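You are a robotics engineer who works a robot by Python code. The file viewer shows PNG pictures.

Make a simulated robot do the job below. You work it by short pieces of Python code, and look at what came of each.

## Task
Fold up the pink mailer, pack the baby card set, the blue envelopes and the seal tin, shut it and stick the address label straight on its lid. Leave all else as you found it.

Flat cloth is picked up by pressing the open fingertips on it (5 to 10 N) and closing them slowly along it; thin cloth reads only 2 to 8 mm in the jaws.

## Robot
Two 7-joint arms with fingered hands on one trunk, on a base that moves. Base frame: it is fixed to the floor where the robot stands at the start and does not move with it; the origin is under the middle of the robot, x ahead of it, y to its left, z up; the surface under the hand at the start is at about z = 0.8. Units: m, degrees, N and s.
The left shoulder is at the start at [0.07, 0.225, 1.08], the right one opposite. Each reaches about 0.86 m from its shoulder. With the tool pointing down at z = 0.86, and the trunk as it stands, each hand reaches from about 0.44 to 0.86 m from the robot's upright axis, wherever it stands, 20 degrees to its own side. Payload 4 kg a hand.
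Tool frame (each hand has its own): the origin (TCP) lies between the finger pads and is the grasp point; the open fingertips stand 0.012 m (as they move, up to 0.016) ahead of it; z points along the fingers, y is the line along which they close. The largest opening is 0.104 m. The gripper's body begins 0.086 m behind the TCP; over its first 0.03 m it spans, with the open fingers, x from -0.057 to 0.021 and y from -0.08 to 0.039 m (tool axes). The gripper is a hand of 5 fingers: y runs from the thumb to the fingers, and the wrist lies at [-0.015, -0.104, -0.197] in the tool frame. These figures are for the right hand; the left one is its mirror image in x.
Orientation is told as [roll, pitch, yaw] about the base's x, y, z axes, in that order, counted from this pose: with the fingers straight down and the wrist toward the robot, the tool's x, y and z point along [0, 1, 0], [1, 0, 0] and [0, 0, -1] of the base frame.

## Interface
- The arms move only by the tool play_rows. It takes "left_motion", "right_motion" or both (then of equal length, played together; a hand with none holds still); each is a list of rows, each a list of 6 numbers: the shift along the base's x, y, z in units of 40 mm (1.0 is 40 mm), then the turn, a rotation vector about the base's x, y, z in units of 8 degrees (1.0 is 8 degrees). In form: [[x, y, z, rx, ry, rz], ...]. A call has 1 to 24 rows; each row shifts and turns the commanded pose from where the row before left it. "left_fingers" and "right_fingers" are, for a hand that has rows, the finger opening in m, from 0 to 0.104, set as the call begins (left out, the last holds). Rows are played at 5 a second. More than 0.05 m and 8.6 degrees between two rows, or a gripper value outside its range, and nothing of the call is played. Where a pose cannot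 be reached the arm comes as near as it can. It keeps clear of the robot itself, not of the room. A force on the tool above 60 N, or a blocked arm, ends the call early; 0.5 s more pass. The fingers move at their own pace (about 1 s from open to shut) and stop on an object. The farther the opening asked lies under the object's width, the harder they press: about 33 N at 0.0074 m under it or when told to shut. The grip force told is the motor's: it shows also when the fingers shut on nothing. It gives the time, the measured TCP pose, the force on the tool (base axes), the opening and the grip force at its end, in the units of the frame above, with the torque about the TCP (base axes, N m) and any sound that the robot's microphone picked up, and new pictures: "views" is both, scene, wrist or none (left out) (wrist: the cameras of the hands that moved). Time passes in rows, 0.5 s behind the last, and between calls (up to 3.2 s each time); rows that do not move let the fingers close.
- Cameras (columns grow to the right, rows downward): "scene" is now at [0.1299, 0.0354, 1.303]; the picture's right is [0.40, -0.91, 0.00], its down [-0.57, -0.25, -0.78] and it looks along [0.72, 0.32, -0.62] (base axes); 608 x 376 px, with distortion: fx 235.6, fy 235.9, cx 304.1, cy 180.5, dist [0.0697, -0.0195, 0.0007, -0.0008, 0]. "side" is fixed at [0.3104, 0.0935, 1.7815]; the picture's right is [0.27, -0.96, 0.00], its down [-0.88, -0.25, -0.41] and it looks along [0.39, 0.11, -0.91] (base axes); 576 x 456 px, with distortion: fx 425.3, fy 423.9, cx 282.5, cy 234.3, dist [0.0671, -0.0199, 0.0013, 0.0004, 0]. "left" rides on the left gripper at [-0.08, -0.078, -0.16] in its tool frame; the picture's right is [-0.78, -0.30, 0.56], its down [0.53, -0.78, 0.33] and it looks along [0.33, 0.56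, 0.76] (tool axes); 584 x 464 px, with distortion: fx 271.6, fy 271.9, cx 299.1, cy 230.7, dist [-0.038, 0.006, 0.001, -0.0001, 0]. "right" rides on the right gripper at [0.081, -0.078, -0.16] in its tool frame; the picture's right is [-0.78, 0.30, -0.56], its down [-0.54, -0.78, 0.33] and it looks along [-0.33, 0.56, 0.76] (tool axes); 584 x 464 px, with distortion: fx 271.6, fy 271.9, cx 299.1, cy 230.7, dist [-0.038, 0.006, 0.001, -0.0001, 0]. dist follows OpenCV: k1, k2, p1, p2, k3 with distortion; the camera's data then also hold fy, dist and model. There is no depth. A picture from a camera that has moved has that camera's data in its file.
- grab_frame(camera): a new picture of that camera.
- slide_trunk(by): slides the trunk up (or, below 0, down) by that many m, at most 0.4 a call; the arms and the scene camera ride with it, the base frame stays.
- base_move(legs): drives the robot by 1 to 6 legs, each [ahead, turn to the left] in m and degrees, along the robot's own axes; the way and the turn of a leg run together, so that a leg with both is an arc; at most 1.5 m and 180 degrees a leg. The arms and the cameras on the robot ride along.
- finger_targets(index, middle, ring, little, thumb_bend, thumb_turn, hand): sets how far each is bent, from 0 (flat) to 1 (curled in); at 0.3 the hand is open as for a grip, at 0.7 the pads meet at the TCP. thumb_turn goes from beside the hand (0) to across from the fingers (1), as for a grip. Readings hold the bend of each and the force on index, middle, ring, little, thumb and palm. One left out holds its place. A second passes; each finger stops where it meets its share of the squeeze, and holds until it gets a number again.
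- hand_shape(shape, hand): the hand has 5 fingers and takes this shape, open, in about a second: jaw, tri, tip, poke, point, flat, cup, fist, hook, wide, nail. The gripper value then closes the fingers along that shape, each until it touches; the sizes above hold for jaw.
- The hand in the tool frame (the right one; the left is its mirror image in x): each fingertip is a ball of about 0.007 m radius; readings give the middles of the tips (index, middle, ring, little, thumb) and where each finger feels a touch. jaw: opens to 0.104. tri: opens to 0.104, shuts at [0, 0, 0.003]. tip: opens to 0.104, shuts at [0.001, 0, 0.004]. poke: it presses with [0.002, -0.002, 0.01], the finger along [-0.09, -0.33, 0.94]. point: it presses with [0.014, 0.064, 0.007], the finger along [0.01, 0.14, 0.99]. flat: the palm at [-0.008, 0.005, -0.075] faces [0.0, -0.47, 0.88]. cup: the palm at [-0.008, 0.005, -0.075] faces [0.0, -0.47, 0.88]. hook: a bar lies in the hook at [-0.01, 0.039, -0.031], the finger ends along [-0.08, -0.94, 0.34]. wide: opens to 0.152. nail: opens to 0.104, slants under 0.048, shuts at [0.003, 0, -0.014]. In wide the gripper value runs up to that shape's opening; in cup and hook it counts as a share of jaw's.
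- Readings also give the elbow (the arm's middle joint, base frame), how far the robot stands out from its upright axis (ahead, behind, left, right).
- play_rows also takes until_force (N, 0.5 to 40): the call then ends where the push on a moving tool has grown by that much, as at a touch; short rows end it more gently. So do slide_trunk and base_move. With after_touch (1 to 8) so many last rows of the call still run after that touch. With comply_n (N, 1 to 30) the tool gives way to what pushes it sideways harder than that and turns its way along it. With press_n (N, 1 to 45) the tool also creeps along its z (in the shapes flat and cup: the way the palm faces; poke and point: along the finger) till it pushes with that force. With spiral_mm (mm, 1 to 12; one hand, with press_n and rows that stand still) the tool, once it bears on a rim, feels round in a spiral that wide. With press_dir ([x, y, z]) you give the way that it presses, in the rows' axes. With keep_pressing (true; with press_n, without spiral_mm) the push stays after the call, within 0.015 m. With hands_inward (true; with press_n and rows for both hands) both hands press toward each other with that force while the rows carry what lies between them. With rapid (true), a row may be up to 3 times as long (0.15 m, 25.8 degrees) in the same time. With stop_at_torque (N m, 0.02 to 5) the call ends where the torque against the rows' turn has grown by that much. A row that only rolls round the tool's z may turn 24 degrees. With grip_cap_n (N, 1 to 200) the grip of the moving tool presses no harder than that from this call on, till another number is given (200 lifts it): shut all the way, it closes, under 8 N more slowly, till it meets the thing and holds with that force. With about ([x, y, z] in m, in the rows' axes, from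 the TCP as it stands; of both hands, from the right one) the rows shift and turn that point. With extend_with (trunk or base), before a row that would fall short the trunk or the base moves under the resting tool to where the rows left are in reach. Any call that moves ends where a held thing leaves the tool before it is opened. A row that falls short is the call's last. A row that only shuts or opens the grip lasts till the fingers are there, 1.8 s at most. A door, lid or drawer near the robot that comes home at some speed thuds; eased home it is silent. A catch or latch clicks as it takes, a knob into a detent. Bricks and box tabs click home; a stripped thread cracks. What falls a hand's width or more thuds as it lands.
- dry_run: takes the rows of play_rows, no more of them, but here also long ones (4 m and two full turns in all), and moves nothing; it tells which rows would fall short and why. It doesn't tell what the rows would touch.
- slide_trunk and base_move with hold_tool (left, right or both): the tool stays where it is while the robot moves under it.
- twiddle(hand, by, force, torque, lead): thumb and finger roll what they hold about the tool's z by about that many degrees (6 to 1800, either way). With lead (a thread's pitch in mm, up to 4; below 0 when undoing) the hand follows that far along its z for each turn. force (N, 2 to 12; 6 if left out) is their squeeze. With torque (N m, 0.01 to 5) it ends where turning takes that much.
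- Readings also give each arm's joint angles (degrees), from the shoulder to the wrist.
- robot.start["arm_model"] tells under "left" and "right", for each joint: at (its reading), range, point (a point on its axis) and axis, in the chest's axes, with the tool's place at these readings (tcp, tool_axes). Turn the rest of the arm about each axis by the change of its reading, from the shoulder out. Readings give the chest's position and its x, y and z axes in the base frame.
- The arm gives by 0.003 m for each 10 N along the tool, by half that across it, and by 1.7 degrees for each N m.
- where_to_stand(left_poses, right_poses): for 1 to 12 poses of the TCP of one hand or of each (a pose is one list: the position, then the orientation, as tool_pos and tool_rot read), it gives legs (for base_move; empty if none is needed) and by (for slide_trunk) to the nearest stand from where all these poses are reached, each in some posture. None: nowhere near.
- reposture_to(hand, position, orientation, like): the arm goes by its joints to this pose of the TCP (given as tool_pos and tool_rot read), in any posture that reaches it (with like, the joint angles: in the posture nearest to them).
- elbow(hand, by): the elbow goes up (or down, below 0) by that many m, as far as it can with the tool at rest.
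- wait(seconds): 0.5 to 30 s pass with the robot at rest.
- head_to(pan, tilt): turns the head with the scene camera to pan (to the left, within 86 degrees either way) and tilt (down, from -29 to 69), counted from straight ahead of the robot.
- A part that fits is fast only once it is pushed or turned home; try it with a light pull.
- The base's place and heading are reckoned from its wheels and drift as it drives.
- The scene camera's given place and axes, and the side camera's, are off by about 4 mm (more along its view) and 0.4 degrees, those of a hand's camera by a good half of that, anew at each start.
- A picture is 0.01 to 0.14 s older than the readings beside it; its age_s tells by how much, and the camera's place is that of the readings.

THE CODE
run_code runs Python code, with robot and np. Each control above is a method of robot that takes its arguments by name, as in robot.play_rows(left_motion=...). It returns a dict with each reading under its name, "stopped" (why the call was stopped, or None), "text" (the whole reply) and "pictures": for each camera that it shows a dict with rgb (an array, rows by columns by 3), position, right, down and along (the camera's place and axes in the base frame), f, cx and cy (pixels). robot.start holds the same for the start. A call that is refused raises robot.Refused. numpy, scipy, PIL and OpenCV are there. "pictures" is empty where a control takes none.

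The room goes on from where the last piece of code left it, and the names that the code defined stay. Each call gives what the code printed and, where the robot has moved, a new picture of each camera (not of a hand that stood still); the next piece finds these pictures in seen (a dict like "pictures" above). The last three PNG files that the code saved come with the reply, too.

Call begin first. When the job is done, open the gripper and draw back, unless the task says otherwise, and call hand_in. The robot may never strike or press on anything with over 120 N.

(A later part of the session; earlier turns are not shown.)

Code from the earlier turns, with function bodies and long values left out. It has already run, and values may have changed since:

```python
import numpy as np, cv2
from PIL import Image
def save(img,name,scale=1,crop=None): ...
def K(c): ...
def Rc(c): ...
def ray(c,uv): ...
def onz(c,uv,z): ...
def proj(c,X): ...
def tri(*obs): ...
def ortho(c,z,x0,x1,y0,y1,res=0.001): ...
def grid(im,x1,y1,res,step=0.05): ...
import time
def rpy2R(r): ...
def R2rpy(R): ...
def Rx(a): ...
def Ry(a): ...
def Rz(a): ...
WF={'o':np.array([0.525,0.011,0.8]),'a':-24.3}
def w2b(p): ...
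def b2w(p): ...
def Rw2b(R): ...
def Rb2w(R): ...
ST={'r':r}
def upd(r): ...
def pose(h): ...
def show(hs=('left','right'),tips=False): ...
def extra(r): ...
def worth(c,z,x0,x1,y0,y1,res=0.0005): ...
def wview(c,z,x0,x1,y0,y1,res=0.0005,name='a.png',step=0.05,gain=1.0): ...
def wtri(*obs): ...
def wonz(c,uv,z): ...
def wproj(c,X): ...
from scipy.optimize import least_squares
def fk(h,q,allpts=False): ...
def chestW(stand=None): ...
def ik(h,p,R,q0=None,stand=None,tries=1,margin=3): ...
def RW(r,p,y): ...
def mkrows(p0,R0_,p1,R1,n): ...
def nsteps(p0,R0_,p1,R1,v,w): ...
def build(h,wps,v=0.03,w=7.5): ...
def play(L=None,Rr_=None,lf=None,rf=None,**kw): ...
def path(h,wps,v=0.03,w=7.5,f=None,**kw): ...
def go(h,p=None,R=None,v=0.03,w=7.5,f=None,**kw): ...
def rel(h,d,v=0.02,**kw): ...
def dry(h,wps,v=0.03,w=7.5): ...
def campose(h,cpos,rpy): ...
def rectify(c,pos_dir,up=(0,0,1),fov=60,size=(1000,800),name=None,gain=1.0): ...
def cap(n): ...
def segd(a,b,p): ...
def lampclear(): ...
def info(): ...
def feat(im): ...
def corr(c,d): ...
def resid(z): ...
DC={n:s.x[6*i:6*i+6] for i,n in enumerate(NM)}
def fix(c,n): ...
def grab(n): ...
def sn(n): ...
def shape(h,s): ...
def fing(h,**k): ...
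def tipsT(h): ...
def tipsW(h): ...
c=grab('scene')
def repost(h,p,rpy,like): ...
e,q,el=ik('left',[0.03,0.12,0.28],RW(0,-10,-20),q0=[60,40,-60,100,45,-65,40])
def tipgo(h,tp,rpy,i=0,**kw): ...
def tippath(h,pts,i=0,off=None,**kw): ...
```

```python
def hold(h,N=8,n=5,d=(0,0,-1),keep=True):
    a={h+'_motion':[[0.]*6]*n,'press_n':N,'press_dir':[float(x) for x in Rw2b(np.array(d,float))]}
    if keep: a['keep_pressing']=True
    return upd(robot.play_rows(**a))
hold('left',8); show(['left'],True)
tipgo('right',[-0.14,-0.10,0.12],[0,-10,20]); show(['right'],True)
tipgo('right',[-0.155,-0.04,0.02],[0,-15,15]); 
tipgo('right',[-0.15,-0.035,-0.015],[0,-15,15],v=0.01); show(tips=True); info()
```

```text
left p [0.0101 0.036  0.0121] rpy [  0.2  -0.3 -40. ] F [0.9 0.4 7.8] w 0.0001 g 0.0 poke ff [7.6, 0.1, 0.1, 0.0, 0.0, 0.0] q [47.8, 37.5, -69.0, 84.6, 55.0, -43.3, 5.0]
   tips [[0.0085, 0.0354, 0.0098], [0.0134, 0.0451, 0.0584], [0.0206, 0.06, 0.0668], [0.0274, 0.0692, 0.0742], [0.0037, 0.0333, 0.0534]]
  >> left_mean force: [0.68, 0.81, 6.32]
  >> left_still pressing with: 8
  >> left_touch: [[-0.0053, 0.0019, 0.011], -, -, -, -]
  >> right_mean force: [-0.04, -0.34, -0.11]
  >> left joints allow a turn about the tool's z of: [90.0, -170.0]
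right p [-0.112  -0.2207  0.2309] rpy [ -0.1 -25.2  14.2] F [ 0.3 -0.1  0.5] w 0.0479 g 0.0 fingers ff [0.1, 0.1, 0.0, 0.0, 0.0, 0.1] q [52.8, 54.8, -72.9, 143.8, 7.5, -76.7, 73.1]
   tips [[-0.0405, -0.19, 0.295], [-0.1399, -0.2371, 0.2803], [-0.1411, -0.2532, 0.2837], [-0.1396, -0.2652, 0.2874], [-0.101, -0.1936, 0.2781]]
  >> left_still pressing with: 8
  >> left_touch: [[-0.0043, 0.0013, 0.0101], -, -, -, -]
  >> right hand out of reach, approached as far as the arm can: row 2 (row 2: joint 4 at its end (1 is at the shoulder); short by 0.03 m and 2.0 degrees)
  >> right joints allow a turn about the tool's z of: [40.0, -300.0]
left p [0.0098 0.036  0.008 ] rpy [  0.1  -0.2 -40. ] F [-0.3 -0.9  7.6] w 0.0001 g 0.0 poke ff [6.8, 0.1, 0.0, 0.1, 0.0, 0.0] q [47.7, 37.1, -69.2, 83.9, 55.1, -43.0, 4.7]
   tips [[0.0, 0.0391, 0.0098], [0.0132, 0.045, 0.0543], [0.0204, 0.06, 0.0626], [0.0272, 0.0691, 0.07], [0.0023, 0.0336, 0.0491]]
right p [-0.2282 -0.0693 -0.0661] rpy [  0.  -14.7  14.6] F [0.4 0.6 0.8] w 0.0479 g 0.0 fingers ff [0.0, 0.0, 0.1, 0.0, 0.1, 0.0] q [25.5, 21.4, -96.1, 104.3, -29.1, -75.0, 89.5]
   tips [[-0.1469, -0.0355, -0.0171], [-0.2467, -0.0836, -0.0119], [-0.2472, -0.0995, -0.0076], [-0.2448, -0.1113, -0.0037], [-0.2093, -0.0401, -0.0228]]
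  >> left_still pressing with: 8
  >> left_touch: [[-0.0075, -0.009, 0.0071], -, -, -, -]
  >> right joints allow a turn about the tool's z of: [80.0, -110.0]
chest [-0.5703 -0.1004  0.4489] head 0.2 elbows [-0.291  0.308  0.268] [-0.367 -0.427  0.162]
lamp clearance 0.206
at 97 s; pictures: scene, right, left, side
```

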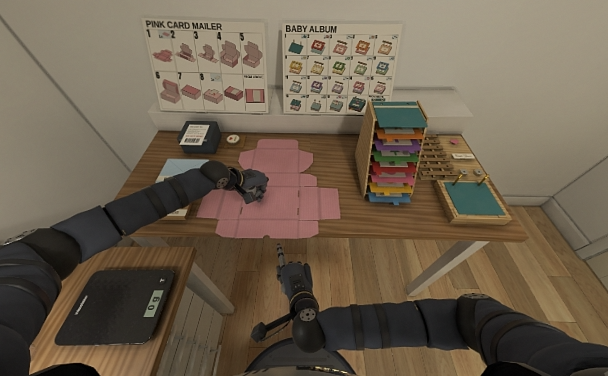

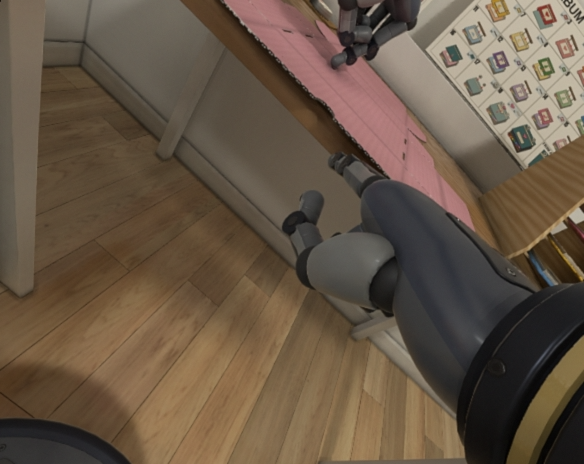

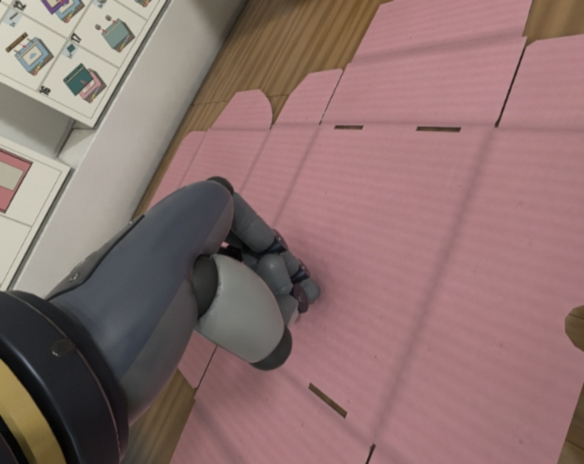

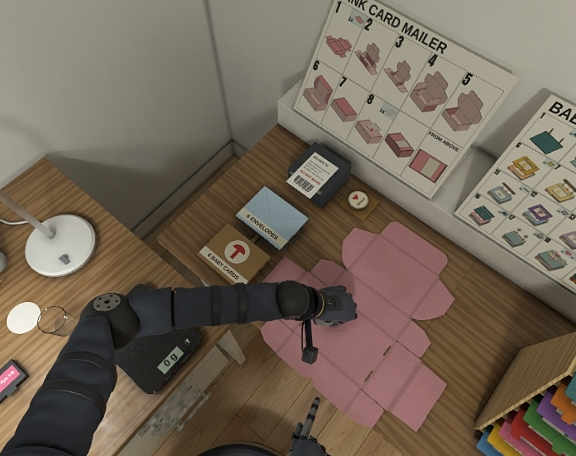

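```python
HX,HY,HH=0.0662,0.096,0.063
B=dict(x=0.001,y=0.,z=0.0027,yaw=0.,roll=0.,pitch=0.,f=0.,b=0.,l=0.,t=0.,dl=0.,dr=0.,fl=0.,fr=0.,bl=0.,br=0.,sl=0.,sr=0.,pl=0.,pr=0.,il=0.,ir=0.)
def T_(R=np.eye(3),t=(0,0,0)):
    T=np.eye(4);T[:3,:3]=R;T[:3,3]=t;return T
def _rx(a):
    a=np.radians(a);c,s=np.cos(a),np.sin(a);return np.array([[1,0,0],[0,c,-s],[0,s,c]])
def _ry(a):
    a=np.radians(a);c,s=np.cos(a),np.sin(a);return np.array([[c,0,s],[0,1,0],[-s,0,c]])
def _rz(a):
    a=np.radians(a);c,s=np.cos(a),np.sin(a);return np.array([[c,-s,0],[s,c,0],[0,0,1]])
def frames(b):
    F={}; T0=T_(_rz(b['yaw'])@_ry(b['pitch'])@_rx(b['roll']),(b['x'],b['y'],b['z'])); F['base']=T0
    F['f']=T0@T_(_ry(b['f']),(-HX,0,0)); F['b']=T0@T_(_ry(-b['b']),(HX,0,0))
    F['l']=F['b']@T_(_ry(-b['l']),(0.0638,0,0)); F['t']=F['l']@T_(_ry(-b['t']),(0.1305,0,0))
    for s,n in ((1,'l'),(-1,'r')):
        F['f'+n]=F['f']@T_(_rx(s*b['f'+n]),(0,s*0.094,0)); F['b'+n]=F['b']@T_(_rx(s*b['b'+n]),(0,s*0.094,0))
        F['d'+n]=F['l']@T_(_rx(s*b['d'+n]),(0,s*0.087,0))
        F['s'+n]=T0@T_(_rx(s*b['s'+n]),(0,s*HY,0)); F['p'+n]=F['s'+n]@T_(_rx(s*b['p'+n]),(0,s*0.064,0)); F['i'+n]=F['p'+n]@T_(_rx(s*b['i'+n]),(0,s*0.0052,0))
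    return F
PG={'base':[(-HX,-HY),(HX,-HY),(HX,HY),(-HX,HY)],
 'f':[(0,-.094),(0,.094),(-HH,.094),(-HH,.011),(-.056,.008),(-.0525,0),(-.056,-.008),(-HH,-.011),(-HH,-.094)],
 'b':[(0,-.094),(0,.094),(.0638,.094),(.0638,-.094)],
 'l':[(0,-.087),(0,.087),(.1305,.087),(.1305,-.087)],
 't':[(0,-.083),(0,.083),(.042,.083),(.054,.078),(.0595,.066),(.0595,-.066),(.054,-.078),(.042,-.083)]}
for s_,n in ((1,'l'),(-1,'r')):
    ear=[(0.001,0),(0.002,.057),(.007,.0615),(.047,.0615),(.060,.037),(.062,0)]
    PG['f'+n]=[(-a,s_*b_) for a,b_ in ear];PG['b'+n]=[(a,s_*b_) for a,b_ in ear]
    PG['d'+n]=[(a,s_*b_) for a,b_ in [(0.003,0),(.008,.014),(.018,.028),(.036,.043),(.058,.056),(.106,.056),(.126,0)]]
    PG['s'+n]=[(-.067,0),(.067,0),(.067,s_*.064),(-.067,s_*.064)]
    PG['p'+n]=[(-.064,0),(.064,0),(.064,s_*.0052),(-.064,s_*.0052)]
    PG['i'+n]=[(-.064,0),(.064,0),(.061,s_*.0622),(-.061,s_*.0622)]
def dens(p,k=3):
    p=np.array(p,float);q=np.roll(p,-1,0);return np.concatenate([p+(q-p)*i/k for i in range(k)],1).reshape(-1,2)
PGD={k:np.c_[dens(v),np.zeros(len(v)*3),np.ones(len(v)*3)] for k,v in PG.items()}
def polys(b):
    F=frames(b); return {k:(PGD[k]@F[k].T)[:,:3] for k in PG}
def onp(k,u,v,n=0,b=None): return (frames(b or B)[k]@np.array([u,v,n,1]))[:3]
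def fproj(c,X):
    if '_R' not in c: c['_R']=Rc(c)
    Y=(w2b(X)-c['position'])@c['_R']; z=np.maximum(Y[:,2],0.01); x=np.clip(Y[:,0]/z,-2,2);y=np.clip(Y[:,1]/z,-2,2)
    k1,k2,p1,p2,_=c['dist']; r2=x*x+y*y; rr=np.minimum(r2,2.5); d=1+k1*rr+k2*rr*rr
    return np.c_[c['f']*(x*d+2*p1*x*y+p2*(r2+2*x*x))+c['cx'],c['fy']*(y*d+p1*(r2+2*y*y)+2*p2*x*y)+c['cy']]
def classes(c):
    im=cv2.GaussianBlur(c['rgb'],(0,0),0.7).astype(np.float32)+1; R_,G,B_=im[...,0],im[...,1],im[...,2]
    pink=(R_/G>1.22)&(B_/G>0.88)&(R_>60)
    bg=(~pink)&((B_/G<0.82)|(G>135))&(R_>45)
    return pink,bg
def render(c,b,Pl=None):
    Pl=Pl or polys(b); m=np.zeros(c['rgb'].shape[:2],np.uint8); ks=list(Pl); uv=fproj(c,np.concatenate([Pl[k] for k in ks])); i=0
    for k in ks:
        n=len(Pl[k]); cv2.fillPoly(m,[np.round(uv[i:i+n]*16).astype(np.int32)],255,cv2.LINE_8,4); i+=n
    return m
def fitbox(cams,keys,b=None,step=8,it=9,verbose=True):
    b=dict(b or B); Wt=[]
    for c in cams:
        pk,bg=classes(c); pk=cv2.dilate(pk.astype(np.uint8),np.ones((1,1),np.uint8))>0
        Wt.append(cv2.GaussianBlur(bg.astype(np.float32)-pk.astype(np.float32),(0,0),0.8))
    def cost(bb):
        Pl=polys(bb); return sum(cv2.mean(w,render(c,bb,Pl))[0]*cv2.countNonZero(render(c,bb,Pl)) if False else float(w[render(c,bb,Pl)>0].sum()) for c,w in zip(cams,Wt))
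    best=cost(b); st=step; rs=np.random.RandomState(1)
    sc=lambda k:0.001 if k in 'xyz' else (0.4 if k in('yaw','roll','pitch') else 1.5)
    for _ in range(it):
        for rep in range(4):
            imp=False
            mv=[{k:sg} for k in keys for sg in (1,-1)]+[{k:rs.randn() for k in rs.choice(keys,min(3,len(keys)),replace=False)} for _ in range(len(keys))]
            for m in mv:
                for _2 in range(8):
                    bb=dict(b)
                    for k,v in m.items(): bb[k]+=v*st*sc(k)
                    cc=cost(bb)
                    if cc<best-1e-3: best,b,imp=cc,bb,True
                    else: break
            if not imp: break
        st*=0.62
    if verbose: print({k:round(float(b[k]),4 if k in 'xyz' else 1) for k in keys})
    return b
def overlay(c,b=None,size=560,wire=True,gain=1.3,tgt=None,span=None):
    b=b or B; Pl=polys(b); A=np.concatenate(list(Pl.values())); 
    ctr=(A.min(0)+A.max(0))/2 if tgt is None else np.array(tgt,float); rad=np.linalg.norm(A-ctr,axis=1).max() if span is None else span/2
    d=np.linalg.norm(b2w(c['position'])-ctr); fov=min(100,2*np.degrees(np.arctan(rad*1.0/d)))
    vd=(ctr-b2w(c['position']))/d
    vc=rectify(c,ctr,up=(1,0,0.3) if vd[2]<-0.85 else (0,0,1),fov=fov,size=(size,int(size*0.85)),gain=gain); im=vc['rgb'].copy()
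    if wire:
        for k,p in Pl.items(): cv2.polylines(im,[np.round(fproj(vc,p)*16).astype(np.int32)],True,(0,255,255) if k[0] in 'fbs' else (255,255,0),1,cv2.LINE_AA,4)
    VC[c['name']]=vc
    return im
VC={}
def look(names=('side','scene','left','right'),name='a.png',size=560,**k):
    cs=[CS[n] for n in names]; ims=[overlay(c,size=size,**k) for c in cs]
    if len(ims)==4: im=np.vstack([np.hstack(ims[:2]),np.hstack(ims[2:])])
    else: im=np.hstack(ims)
    Image.fromarray(im).save(name)
CS={}
def snap(names=('side','scene','left','right')):
    for n in names: CS[n]=grab(n)
    return [CS[n] for n in names]
t0=time.time(); cs=snap(); B=fitbox([CS['side'],CS['left']],['x','y','yaw'],step=3); print(time.time()-t0); look()
```

```text
{'x': -0.0009, 'y': 0.0015, 'yaw': -0.4}
5.85623574256897
at 97 s; pictures: a.png
```

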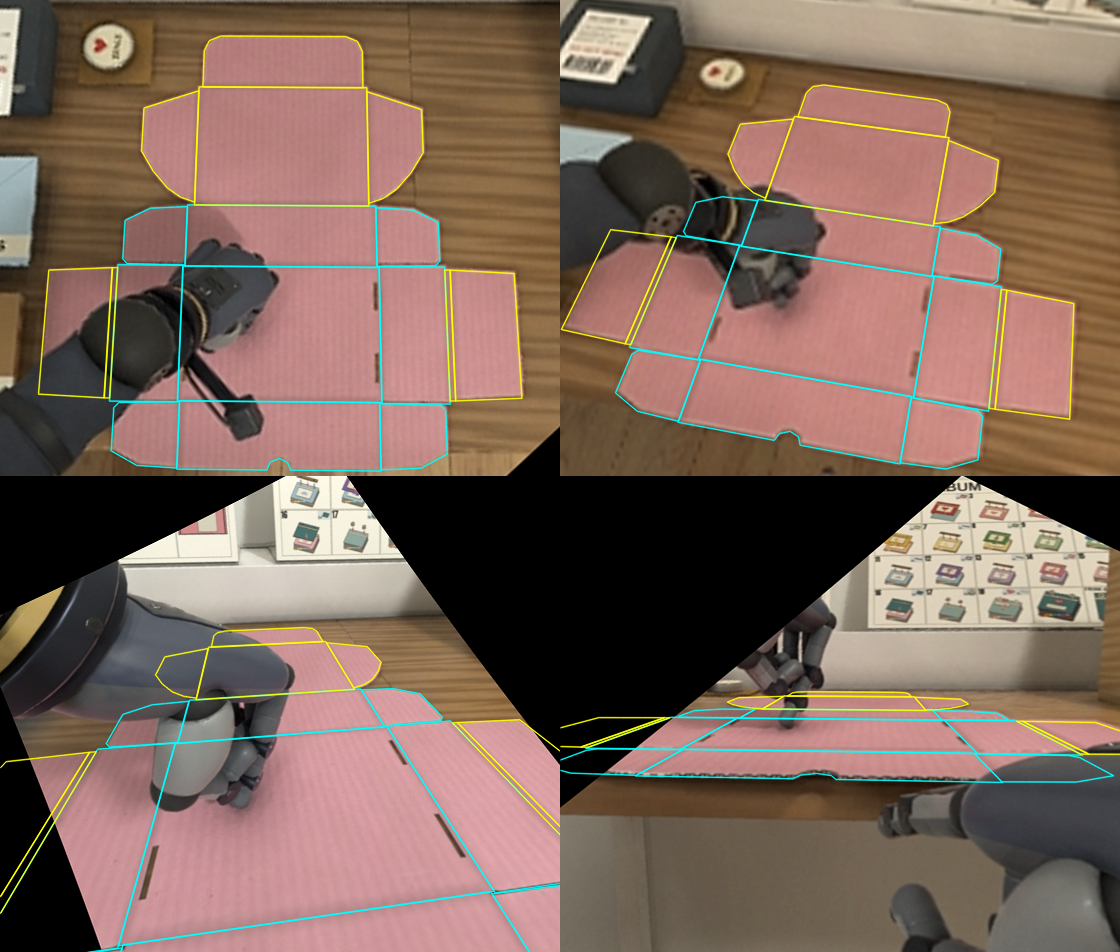

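```python
def wallpt(k,ang,u,v,n,b=None):
    bb=dict(b or B); bb[k]=ang; return onp(k,u,v,n,bb)
tipgo('right',[-0.1225,-0.035,-0.013],[0,-15,15],v=0.008); show(['right'],True)
pts=[(wallpt('f',a,-s_,-0.035,-0.009),[0,pt,15],2) for a,s_,pt in [(0,.056,-15),(12,.055,-14),(24,.053,-12),(36,.05,-10),(48,.048,-8)]]
tippath('right',pts); show(tips=True)
pts=[(wallpt('f',a,-s_,-0.035,-0.009),[0,pt,15],2) for a,s_,pt in [(60,.047,-6),(70,.047,-4),(80,.047,-2),(90,.047,0)]]
tippath('right',pts); show(tips=True)
snap(); B['f']=90; look(name='a.png',tgt=[-0.03,0,0.02],span=0.4)
rel('right',[-0.06,0,0.0],v=0.015); upd(robot.wait(seconds=2)); snap()
B=fitbox([CS['side'],CS['left'],CS['right']],['x','y','yaw','f','fl','fr'],step=5); look(name='b.png',tgt=[-0.03,0,0.02],span=0.4)
```

```text
right p [-0.2049 -0.0678 -0.0612] rpy [ -0.1 -15.1  15.3] F [-1.4 -0.1 -1.1] w 0.0478 g 0.7 fingers ff [0.5, 0.1, 0.1, 0.0, 0.0, 0.1] q [28.2, 21.4, -95.2, 103.1, -26.4, -72.8, 88.8]
   tips [[-0.1245, -0.034, -0.0127], [-0.2237, -0.0823, -0.0071], [-0.224, -0.0983, -0.0028], [-0.2215, -0.11, 0.001], [-0.1867, -0.0384, -0.0177]]
  >> left_still pressing with: 8
  >> left_touch: [[-0.0065, -0.0091, 0.0062], -, -, -, -]
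  >> right_touch: [[0.0104, 0.0917, -0.0387], -, -, -, -]
  >> right joints allow a turn about the tool's z of: [80.0, -110.0]
left p [0.0097 0.0363 0.0103] rpy [  0.1  -0.4 -40. ] F [-0.4 -0.2  9. ] w 0.0001 g 0.1 poke ff [10.4, 0.0, 0.0, 0.1, 0.0, 0.0] q [47.8, 37.1, -69.1, 84.0, 55.1, -43.1, 4.7]
   tips [[0.0009, 0.038, 0.0109], [0.013, 0.0454, 0.0566], [0.0201, 0.0604, 0.0649], [0.0269, 0.0696, 0.0723], [0.0029, 0.0342, 0.0518]]
right p [-0.1908 -0.0675 -0.0063] rpy [-0.3 -7.7 15.1] F [-0.9 -0.1 -2.9] w 0.0485 g 1.3 fingers ff [2.3, 0.0, 0.0, 0.1, 0.0, 0.0] q [34.0, 21.5, -89.6, 111.9, -9.5, -80.2, 78.6]
   tips [[-0.1038, -0.035, 0.0301], [-0.2028, -0.0798, 0.0502], [-0.2025, -0.0956, 0.0551], [-0.1996, -0.1072, 0.059], [-0.1673, -0.0366, 0.0335]]
  >> left_still pressing with: 8
  >> left_touch: [[-0.0069, -0.0053, 0.0078], -, -, -, -]
  >> right_touch: [[0.0053, 0.1042, -0.0256], -, -, -, -]
  >> right joints allow a turn about the tool's z of: [70.0, -90.0]
left p [0.0096 0.0361 0.0127] rpy [  0.2  -0.4 -40. ] F [-1.9 -0.1  9.8] w 0.0001 g 0.0 poke ff [9.6, 0.1, 0.0, 0.0, 0.0, 0.0] q [47.8, 37.4, -68.9, 84.7, 55.1, -43.3, 5.0]
   tips [[0.0086, 0.0348, 0.0099], [0.0129, 0.0452, 0.059], [0.02, 0.0602, 0.0673], [0.0268, 0.0693, 0.0748], [0.0035, 0.0331, 0.0536]]
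right p [-0.1681 -0.0672  0.0276] rpy [ 0.1 -0.3 14.8] F [ 1.2  0.1 -0.3] w 0.0442 g 0.1 fingers ff [0.1, 0.0, 0.1, 0.0, 0.0, 0.1] q [39.8, 20.0, -83.2, 112.4, 6.6, -84.1, 72.2]
   tips [[-0.0832, -0.0276, 0.0474], [-0.1729, -0.078, 0.0854], [-0.1721, -0.0936, 0.0907], [-0.1688, -0.1051, 0.0946], [-0.1397, -0.0354, 0.0632]]
  >> left_still pressing with: 8
  >> left_touch: [[-0.0058, 0.0038, 0.0107], -, -, -, -]
  >> right joints allow a turn about the tool's z of: [50.0, -240.0]
{'x': -0.0329, 'y': -0.01, 'yaw': 6.7, 'f': 127.4, 'fl': -1.6, 'fr': 2.2}
at 106 s; pictures: scene, right, left, side, a.png, b.png
```

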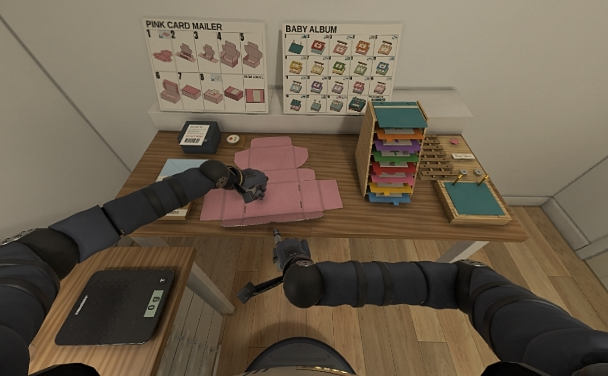

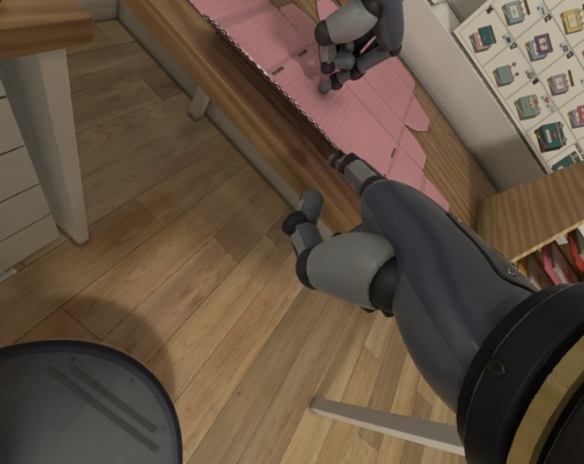

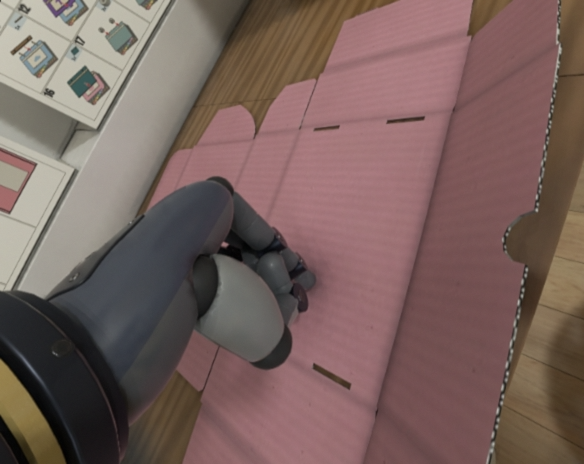

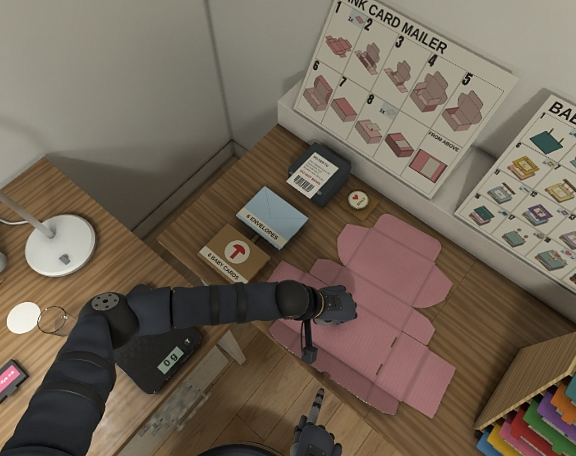

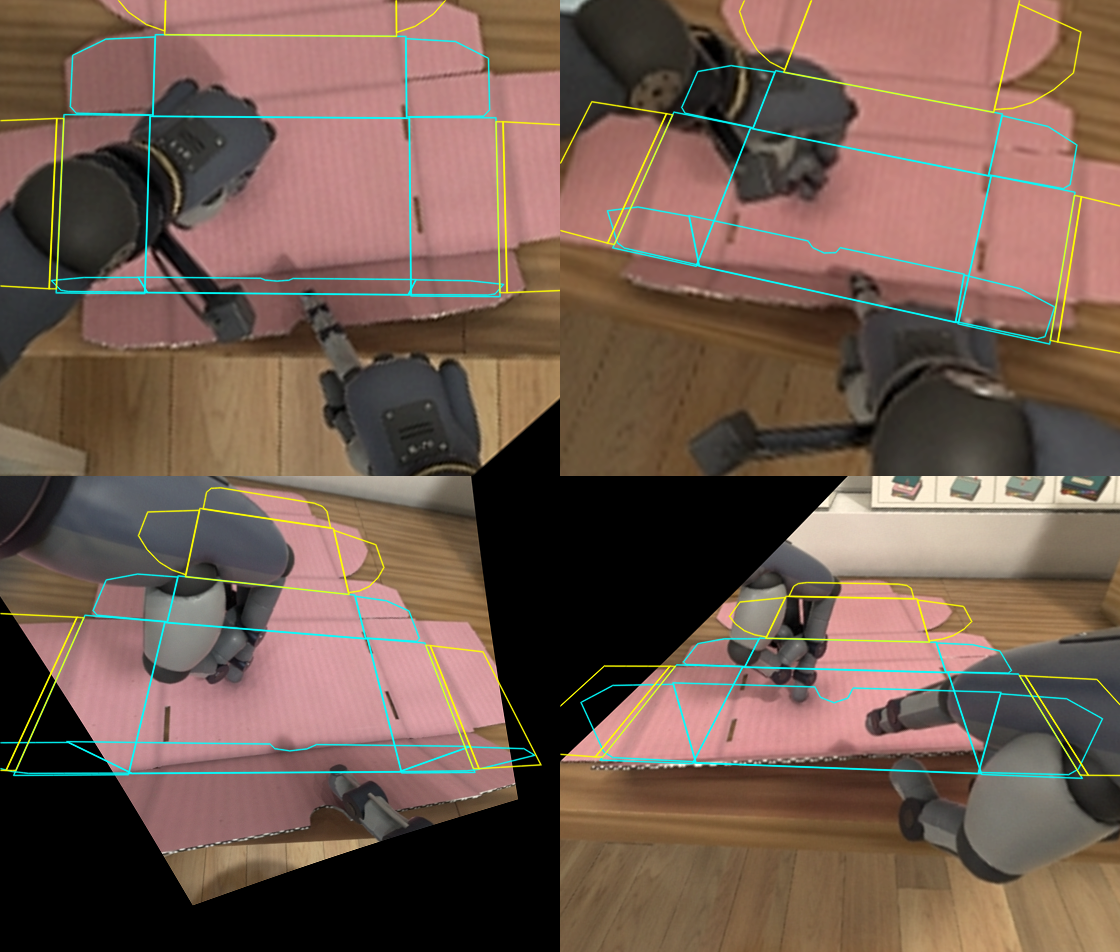

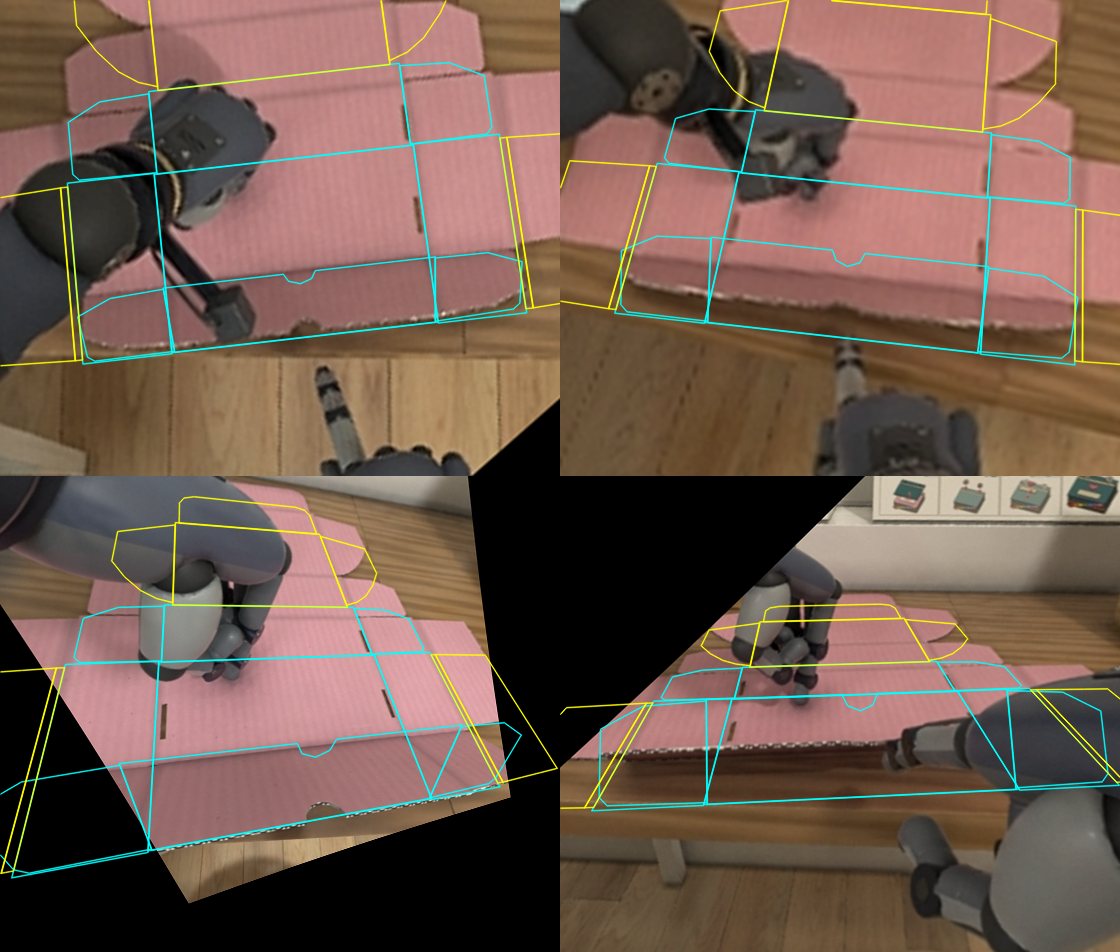

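```python
B.update(x=0.008,y=0.0,yaw=6.7,f=40,fl=0,fr=0)
B=fitbox([CS['side'],CS['left'],CS['right'],CS['scene']],['x','y','yaw','f','fl','fr'],step=4); look(name='b.png',tgt=[-0.03,0,0.02],span=0.4)
show(tips=True)
```

```text
{'x': 0.0156, 'y': -0.0052, 'yaw': 6.5, 'f': 40.0, 'fl': 2.0, 'fr': -0.3}
left p [0.0091 0.0365 0.013 ] rpy [  0.1  -0.2 -40. ] F [-2.6  1.2  8.3] w 0.0001 g 0.0 poke ff [8.3, 0.0, 0.1, 0.1, 0.0, 0.0] q [47.8, 37.4, -69.0, 84.6, 55.1, -43.4, 4.9]
   tips [[0.0089, 0.034, 0.0103], [0.0126, 0.0455, 0.0593], [0.0197, 0.0605, 0.0676], [0.0266, 0.0696, 0.075], [0.0032, 0.0334, 0.0539]]
right p [-0.2252 -0.0672  0.0281] rpy [ 0.1 -0.1 14.9] F [-0.  -0.7  0.2] w 0.0474 g 0.0 fingers ff [0.0, 0.0, 0.0, 0.0, 0.0, 0.0] q [35.5, 19.9, -87.3, 119.5, 0.7, -90.7, 75.7]
   tips [[-0.1349, -0.0303, 0.0533], [-0.2298, -0.0779, 0.086], [-0.2289, -0.0936, 0.0912], [-0.2255, -0.1051, 0.0951], [-0.1967, -0.0353, 0.0636]]
  >> left_mean force: [-1.9, 1.84, 8.35]
  >> left_still pressing with: 8
  >> left_touch: [[-0.0052, 0.0036, 0.0111], -, -, -, -]
  >> right_mean force: [-0.06, -0.03, 0.21]
at 106 s; pictures: b.png
```

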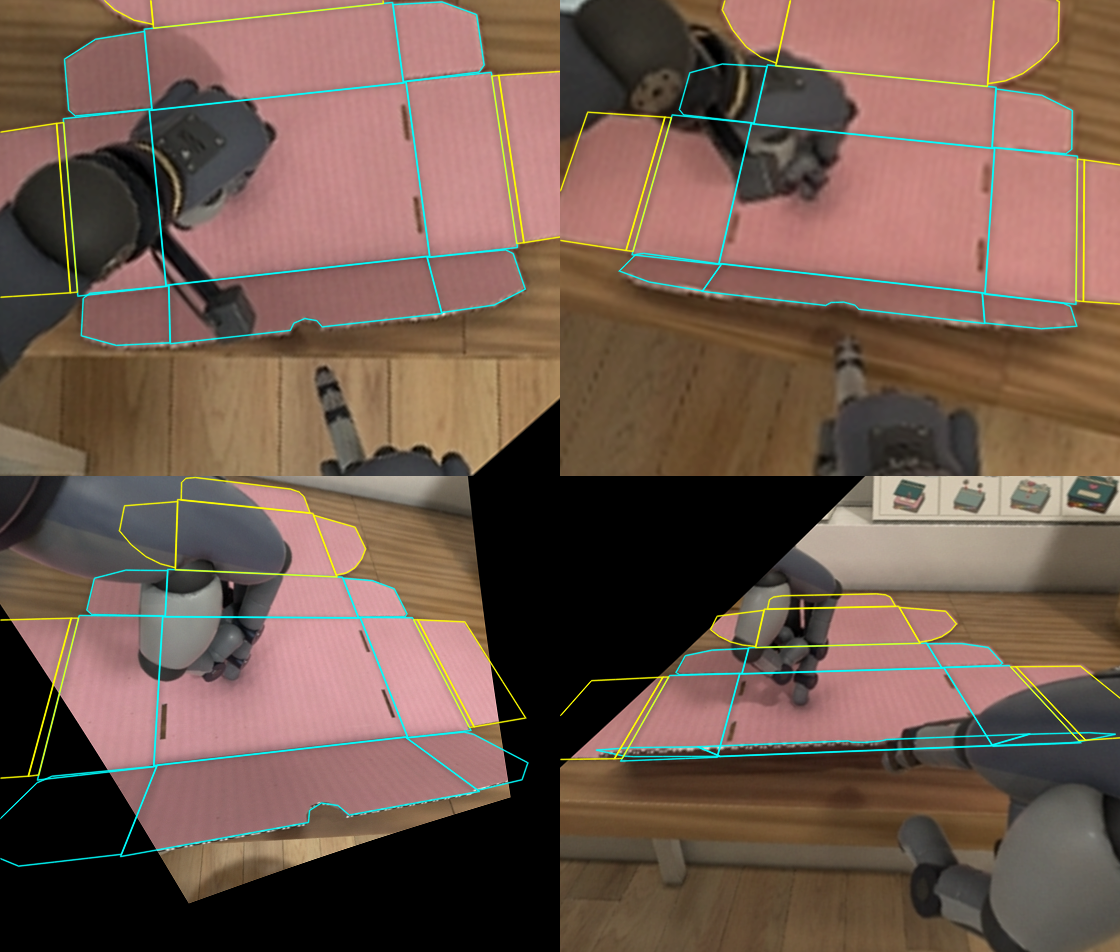

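```python
rel('left',[0,0,0.08]); shape('left','jaw')
for yw in (-60,-75,-85): print(yw,ik('left',[0.115,0.005,0.012],RW(0,0,yw)))
p=onp('base',0.100,0,0); print(p)
go('left',[p[0],p[1],0.04],[0,0,-83.5],f=0.104); show(['left'],True); info()
```

```text
-60 (np.float64(0.0), array([ 59.,  11., -57.,  33.,  84., -53., -57.]), array([-0.216,  0.175,  0.289]))
-75 (np.float64(5.5), array([ 67.,   2., -73.,   7., 111., -60., -87.]), array([-0.194,  0.117,  0.326]))
-85 (np.float64(17.2), array([ 68.,   2., -76.,   7., 114., -64., -95.]), array([-0.193,  0.117,  0.328]))
[0.115  0.0061 0.0027]
left p [0.1079 0.0102 0.0434] rpy [  0.1  -0.1 -80.4] F [-0.7 -0.2  0.2] w 0.098 g 0.1 jaw ff [0.0, 0.0, 0.0, 0.0, 0.1, 0.0] q [68.6, 2.4, -57.5, 8.6, 95.0, -68.0, -89.0]
   tips [[0.1118, -0.0431, 0.0397], [0.129, -0.0459, 0.0391], [0.1444, -0.0448, 0.044], [0.1598, -0.0384, 0.062], [0.0974, 0.0692, 0.0415]]
  >> left hand out of reach, approached as far as the arm can: row 6 (row 6: the arm is stretched; short by 0.009 m and 3.0 degrees)
  >> left joints allow a turn about the tool's z of: [0.0, 0.0]
chest [-0.5684 -0.099   0.4511] head 0.2 elbows [-0.188  0.123  0.339] [-0.312 -0.419  0.193]
lamp clearance 0.233
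at 112 s; pictures: scene, left, side
```

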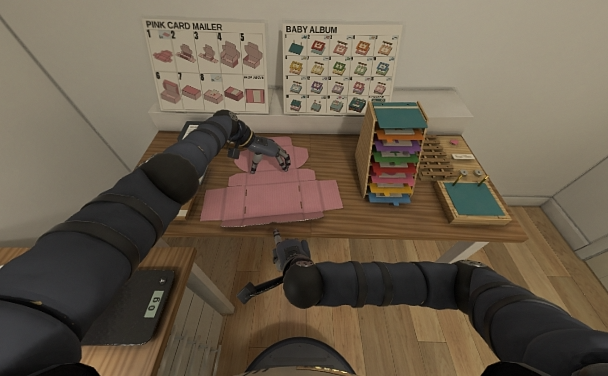

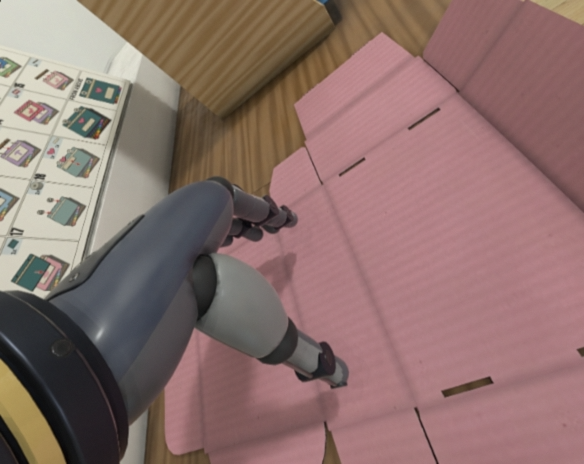

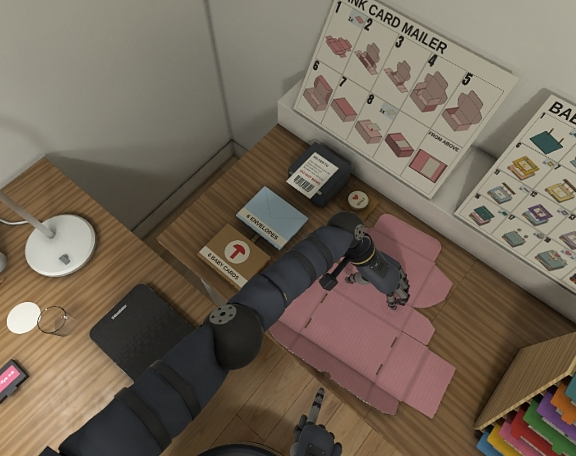

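```python
_s=grab('side'); SIDEW={'p':b2w(_s['position']),'R':Rb2w(Rc(_s))}
def fix(c,n):
    if n=='side':
        c2=dict(c); c2['position']=w2b(SIDEW['p']); c2['right'],c2['down'],c2['along']=Rw2b(SIDEW['R']).T
    else: c2=corr(c,DC[n])
    c2['name']=n; c2.pop('_R',None); return c2
def register(names,region=(-0.11,0.35,-0.25,0.25),z=0.0025,apply=True):
    res=0.001; x0,x1,y0,y1=region; s=grab('side'); A=feat(worth(s,z,x0,x1,y0,y1,res)); pa=[];pb=[]
    for n in names:
        c=grab(n); o=worth(c,z,x0,x1,y0,y1,res); F=feat(o); hw=18;sw=10; k=0
        for r0 in range(hw+sw,A.shape[0]-hw-sw,12):
            for c0 in range(hw+sw,A.shape[1]-hw-sw,12):
                tm=A[r0-hw:r0+hw+1,c0-hw:c0+hw+1]; gy,gx=np.gradient(tm)
                if np.linalg.eigvalsh([[(gx*gx).mean(),(gx*gy).mean()],[(gx*gy).mean(),(gy*gy).mean()]])[0]<1.5e-4: continue
                m=cv2.matchTemplate(F[r0-hw-sw:r0+hw+sw+1,c0-hw-sw:c0+hw+sw+1],tm,cv2.TM_CCOEFF_NORMED); _,mv,_,(u,v)=cv2.minMaxLoc(m)
                if mv<0.95 or u in(0,2*sw) or v in (0,2*sw): continue
                du=0.5*(m[v,u-1]-m[v,u+1])/(m[v,u-1]-2*m[v,u]+m[v,u+1]);dv=0.5*(m[v-1,u]-m[v+1,u])/(m[v-1,u]-2*m[v,u]+m[v+1,u])
                pa.append([x1-r0*res,y1-c0*res]);pb.append([x1-(r0-sw+v+dv)*res,y1-(c0-sw+u+du)*res]);k+=1
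        print(n,k,end='; ')
    pa=np.array(pa);pb=np.array(pb)
    f=lambda z:((pa@_rz(z[2])[:2,:2].T+z[:2]*0.001-pb)*1000).ravel()
    s=least_squares(f,np.zeros(3),loss='cauchy',f_scale=0.7); print('shift mm,deg',s.x,'med',np.median(np.abs(s.fun)).round(2))
    if apply: WF['o']=w2b([s.x[0]/1000,s.x[1]/1000,0]); WF['a']+=s.x[2]
register(['scene','left'],apply=False)
go('left',[0.06,0.01,0.07],[0,0,-70])
r=upd(robot.base_move(legs=[[0.08,0]],hold_tool='both')); show(); info()
register(['scene','left'])
```

```text
scene 122; left 70; shift mm,deg [-0.1914  0.341  -0.104 ] med 0.61
left p [0.0579 0.0118 0.0673] rpy [ -0.2  -0.1 -69.9] F [ 0.8 -0.4 -0.5] w 0.098 g 0.1 jaw ff [0.0, 0.1, 0.1, 0.0, 0.0, 0.0] q [53.8, 37.7, -68.1, 86.4, 81.7, -53.8, -33.2]
right p [-0.2255 -0.0661  0.0275] rpy [ 0.  -0.1 15.1] F [ 0.3  0.  -0.7] w 0.0474 g 0.0 fingers ff [0.1, 0.0, 0.1, 0.0, 0.0, 0.1] q [28.8, 18.5, -94.6, 126.2, -9.5, -99.3, 79.6]
chest [-0.4905 -0.0981  0.4489] head 0.5 elbows [-0.2    0.316  0.296] [-0.267 -0.408  0.168]
lamp clearance 0.26
scene 155; left 75; shift mm,deg [-1.4479  0.8474 -0.0018] med 0.38
at 121 s; pictures: scene, left, side
```

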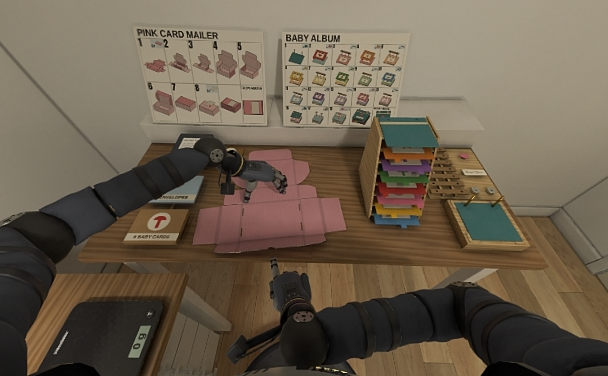

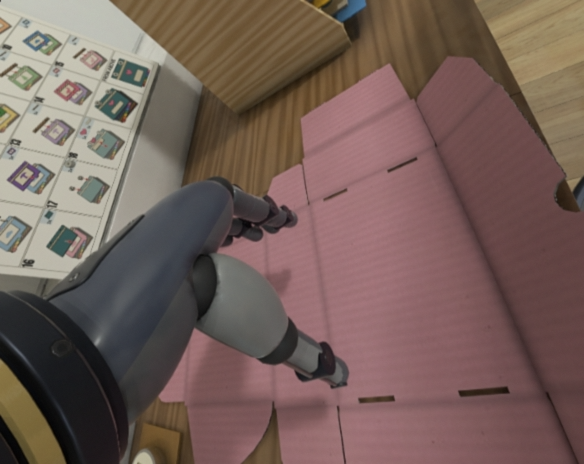

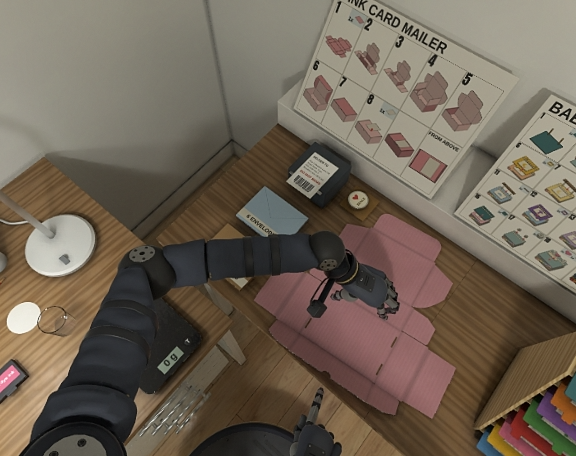

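```python
def slide(h,dx,dy,dyaw,N=6,ctr=None,n=None):
    p,R=pose(h); c=np.array([B['x'],B['y'],p[2]]) if ctr is None else np.array([ctr[0],ctr[1],p[2]])
    p1=c+np.array([dx,dy,0])+Rz(dyaw)@(p-c)
    n=n or max(3,int(np.ceil(np.linalg.norm(p1-p)/0.006)),int(abs(dyaw)/1.5))
    rows=mkrows(p,R,p1,Rz(dyaw)@R,min(n,22))
    return upd(robot.play_rows(**{h+'_motion':rows+[[0.]*6]*2},press_n=N,press_dir=[0,0,-1],keep_pressing=True))
p=onp('base',0.102,0,0)
go('left',[p[0],p[1],0.025],[0,0,-80]); rel('left',[0,0,-0.02],v=0.002,until_force=3); hold('left',6); show(['left'],True)
slide('left',-0.005-B['x'],-0.015-B['y'],-B['yaw']); show(['left'],True)
B.update(x=-0.005,y=-0.015,yaw=0); snap(); B=fitbox([CS['side'],CS['scene'],CS['left']],['x','y','yaw','f'],step=4); look(['side','scene'])
```

```text
left p [0.1174 0.0043 0.0133] rpy [  0.3  -0.8 -80.1] F [-1.7  1.8  5.7] w 0.098 g 0.1 jaw ff [0.0, 6.0, 0.0, 0.0, 0.0, 0.1] q [54.8, 22.4, -64.9, 54.6, 92.6, -58.9, -65.4]
   tips [[0.1216, -0.0489, 0.0102], [0.1388, -0.0517, 0.0098], [0.1541, -0.0504, 0.0147], [0.1694, -0.0437, 0.0327], [0.1066, 0.0633, 0.0107]]
  >> left_mean force: [-0.89, 1.08, 4.57]
  >> left_still pressing with: 6
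  >> left_touch: [-, [0.0094, 0.061, 0.0118], -, -, -]
  >> right_mean force: [0.32, -0.29, 0.11]
  >> left joints allow a turn about the tool's z of: [30.0, -180.0]
left p [ 0.0968 -0.0159  0.0127] rpy [  0.3  -0.7 -86.1] F [1.9 0.3 7. ] w 0.0981 g 0.0 jaw ff [0.1, 6.3, 0.1, 0.0, 0.0, 0.0] q [54.3, 21.7, -65.7, 57.5, 92.1, -60.7, -67.2]
   tips [[0.0954, -0.0693, 0.0095], [0.112, -0.0754, 0.0093], [0.1276, -0.0742, 0.014], [0.1435, -0.0692, 0.032], [0.0922, 0.0439, 0.0102]]
  >> left_mean force: [2.16, -0.17, 6.21]
  >> left_still pressing with: 6
  >> left_touch: [-, [0.0078, 0.063, 0.0115], -, -, -]
  >> right_mean force: [0.03, -0.11, 0.3]
  >> left joints allow a turn about the tool's z of: [30.0, -190.0]
{'x': 0.0153, 'y': -0.0071, 'yaw': 6.3, 'f': 40.1}
at 130 s; pictures: scene, left, side, a.png
```

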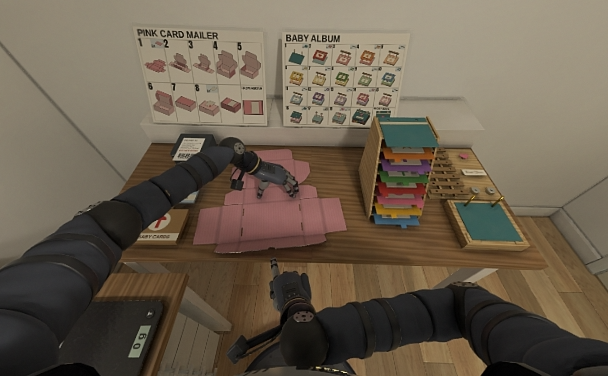

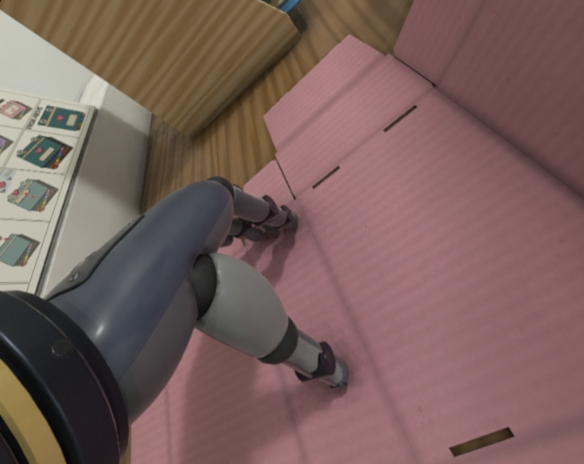

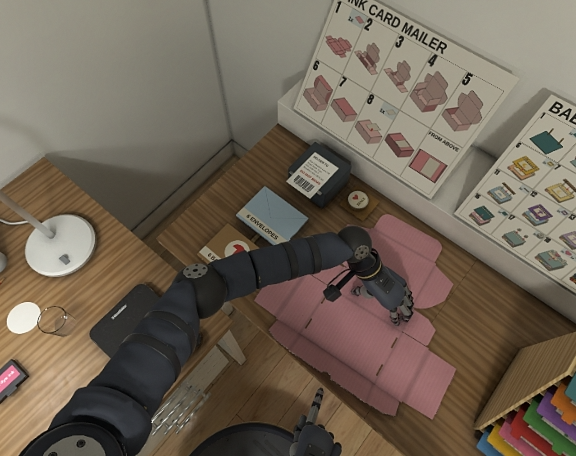

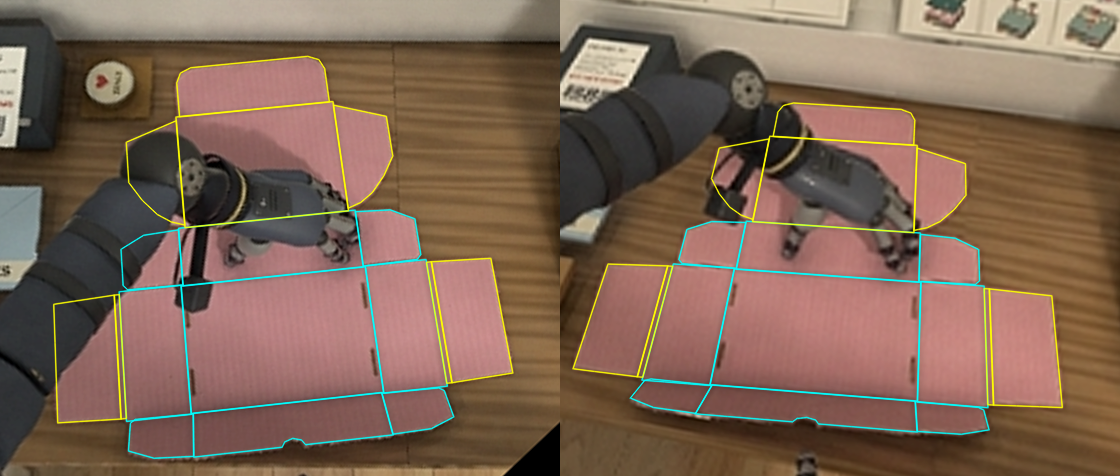

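```python
rel('left',[0,0,0.03]); shape('left','wide'); 
p=onp('base',0.100,0,0)
go('left',[p[0],p[1],0.015],[0,0,-82],f=0.14); upd(robot.wait(seconds=0.5)); print(tipsT('left')); show(['left'],True)
rel('left',[0,0,-0.025],v=0.002,until_force=3); hold('left',7); show(['left'],True)
```

```text
[[-0.0063  0.0759 -0.0087]
 [ 0.0114  0.0768 -0.0082]
 [ 0.0273  0.0771 -0.0123]
 [ 0.0449  0.0725 -0.0315]
 [-0.0005 -0.078  -0.0091]]
left p [0.1138 0.0031 0.0146] rpy [  0.3  -0.5 -82.6] F [ 1.4 -0.4 -0.1] w 0.1401 g 0.1 wide ff [0.1, 0.0, 0.0, 0.0, 0.0, 0.0] q [54.7, 22.2, -64.0, 55.0, 91.9, -60.9, -67.1]
   tips [[0.1174, -0.0729, 0.0239], [0.135, -0.0715, 0.0235], [0.1508, -0.0697, 0.0277], [0.1675, -0.0627, 0.047], [0.1031, 0.0804, 0.023]]
  >> left_mean force: [-0.09, 0.12, -0.21]
  >> right_mean force: [0.14, 0.33, 0.06]
left p [ 0.1156  0.003  -0.0005] rpy [  0.3  -0.7 -82.5] F [-1.2 -1.5  7.1] w 0.1415 g 0.0 wide ff [0.1, 5.3, 0.1, 0.1, 1.6, 0.0] q [53.8, 20.4, -63.1, 50.8, 92.3, -60.4, -70.5]
   tips [[0.1198, -0.0744, 0.009], [0.1368, -0.0731, 0.0089], [0.1528, -0.0697, 0.0129], [0.1695, -0.0627, 0.0321], [0.1058, 0.0805, 0.008]]
  >> left_mean force: [-0.47, 0.45, 5.45]
  >> left_still pressing with: 7
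  >> left_touch: [-, [0.0093, 0.082, -0.0015], -, -, [-0.0001, -0.0787, -0.0028]]
  >> right_mean force: [-0.11, 0.02, 0.24]
  >> left joints allow a turn about the tool's z of: [20.0, -180.0]
at 137 s; pictures: scene, left, side
```

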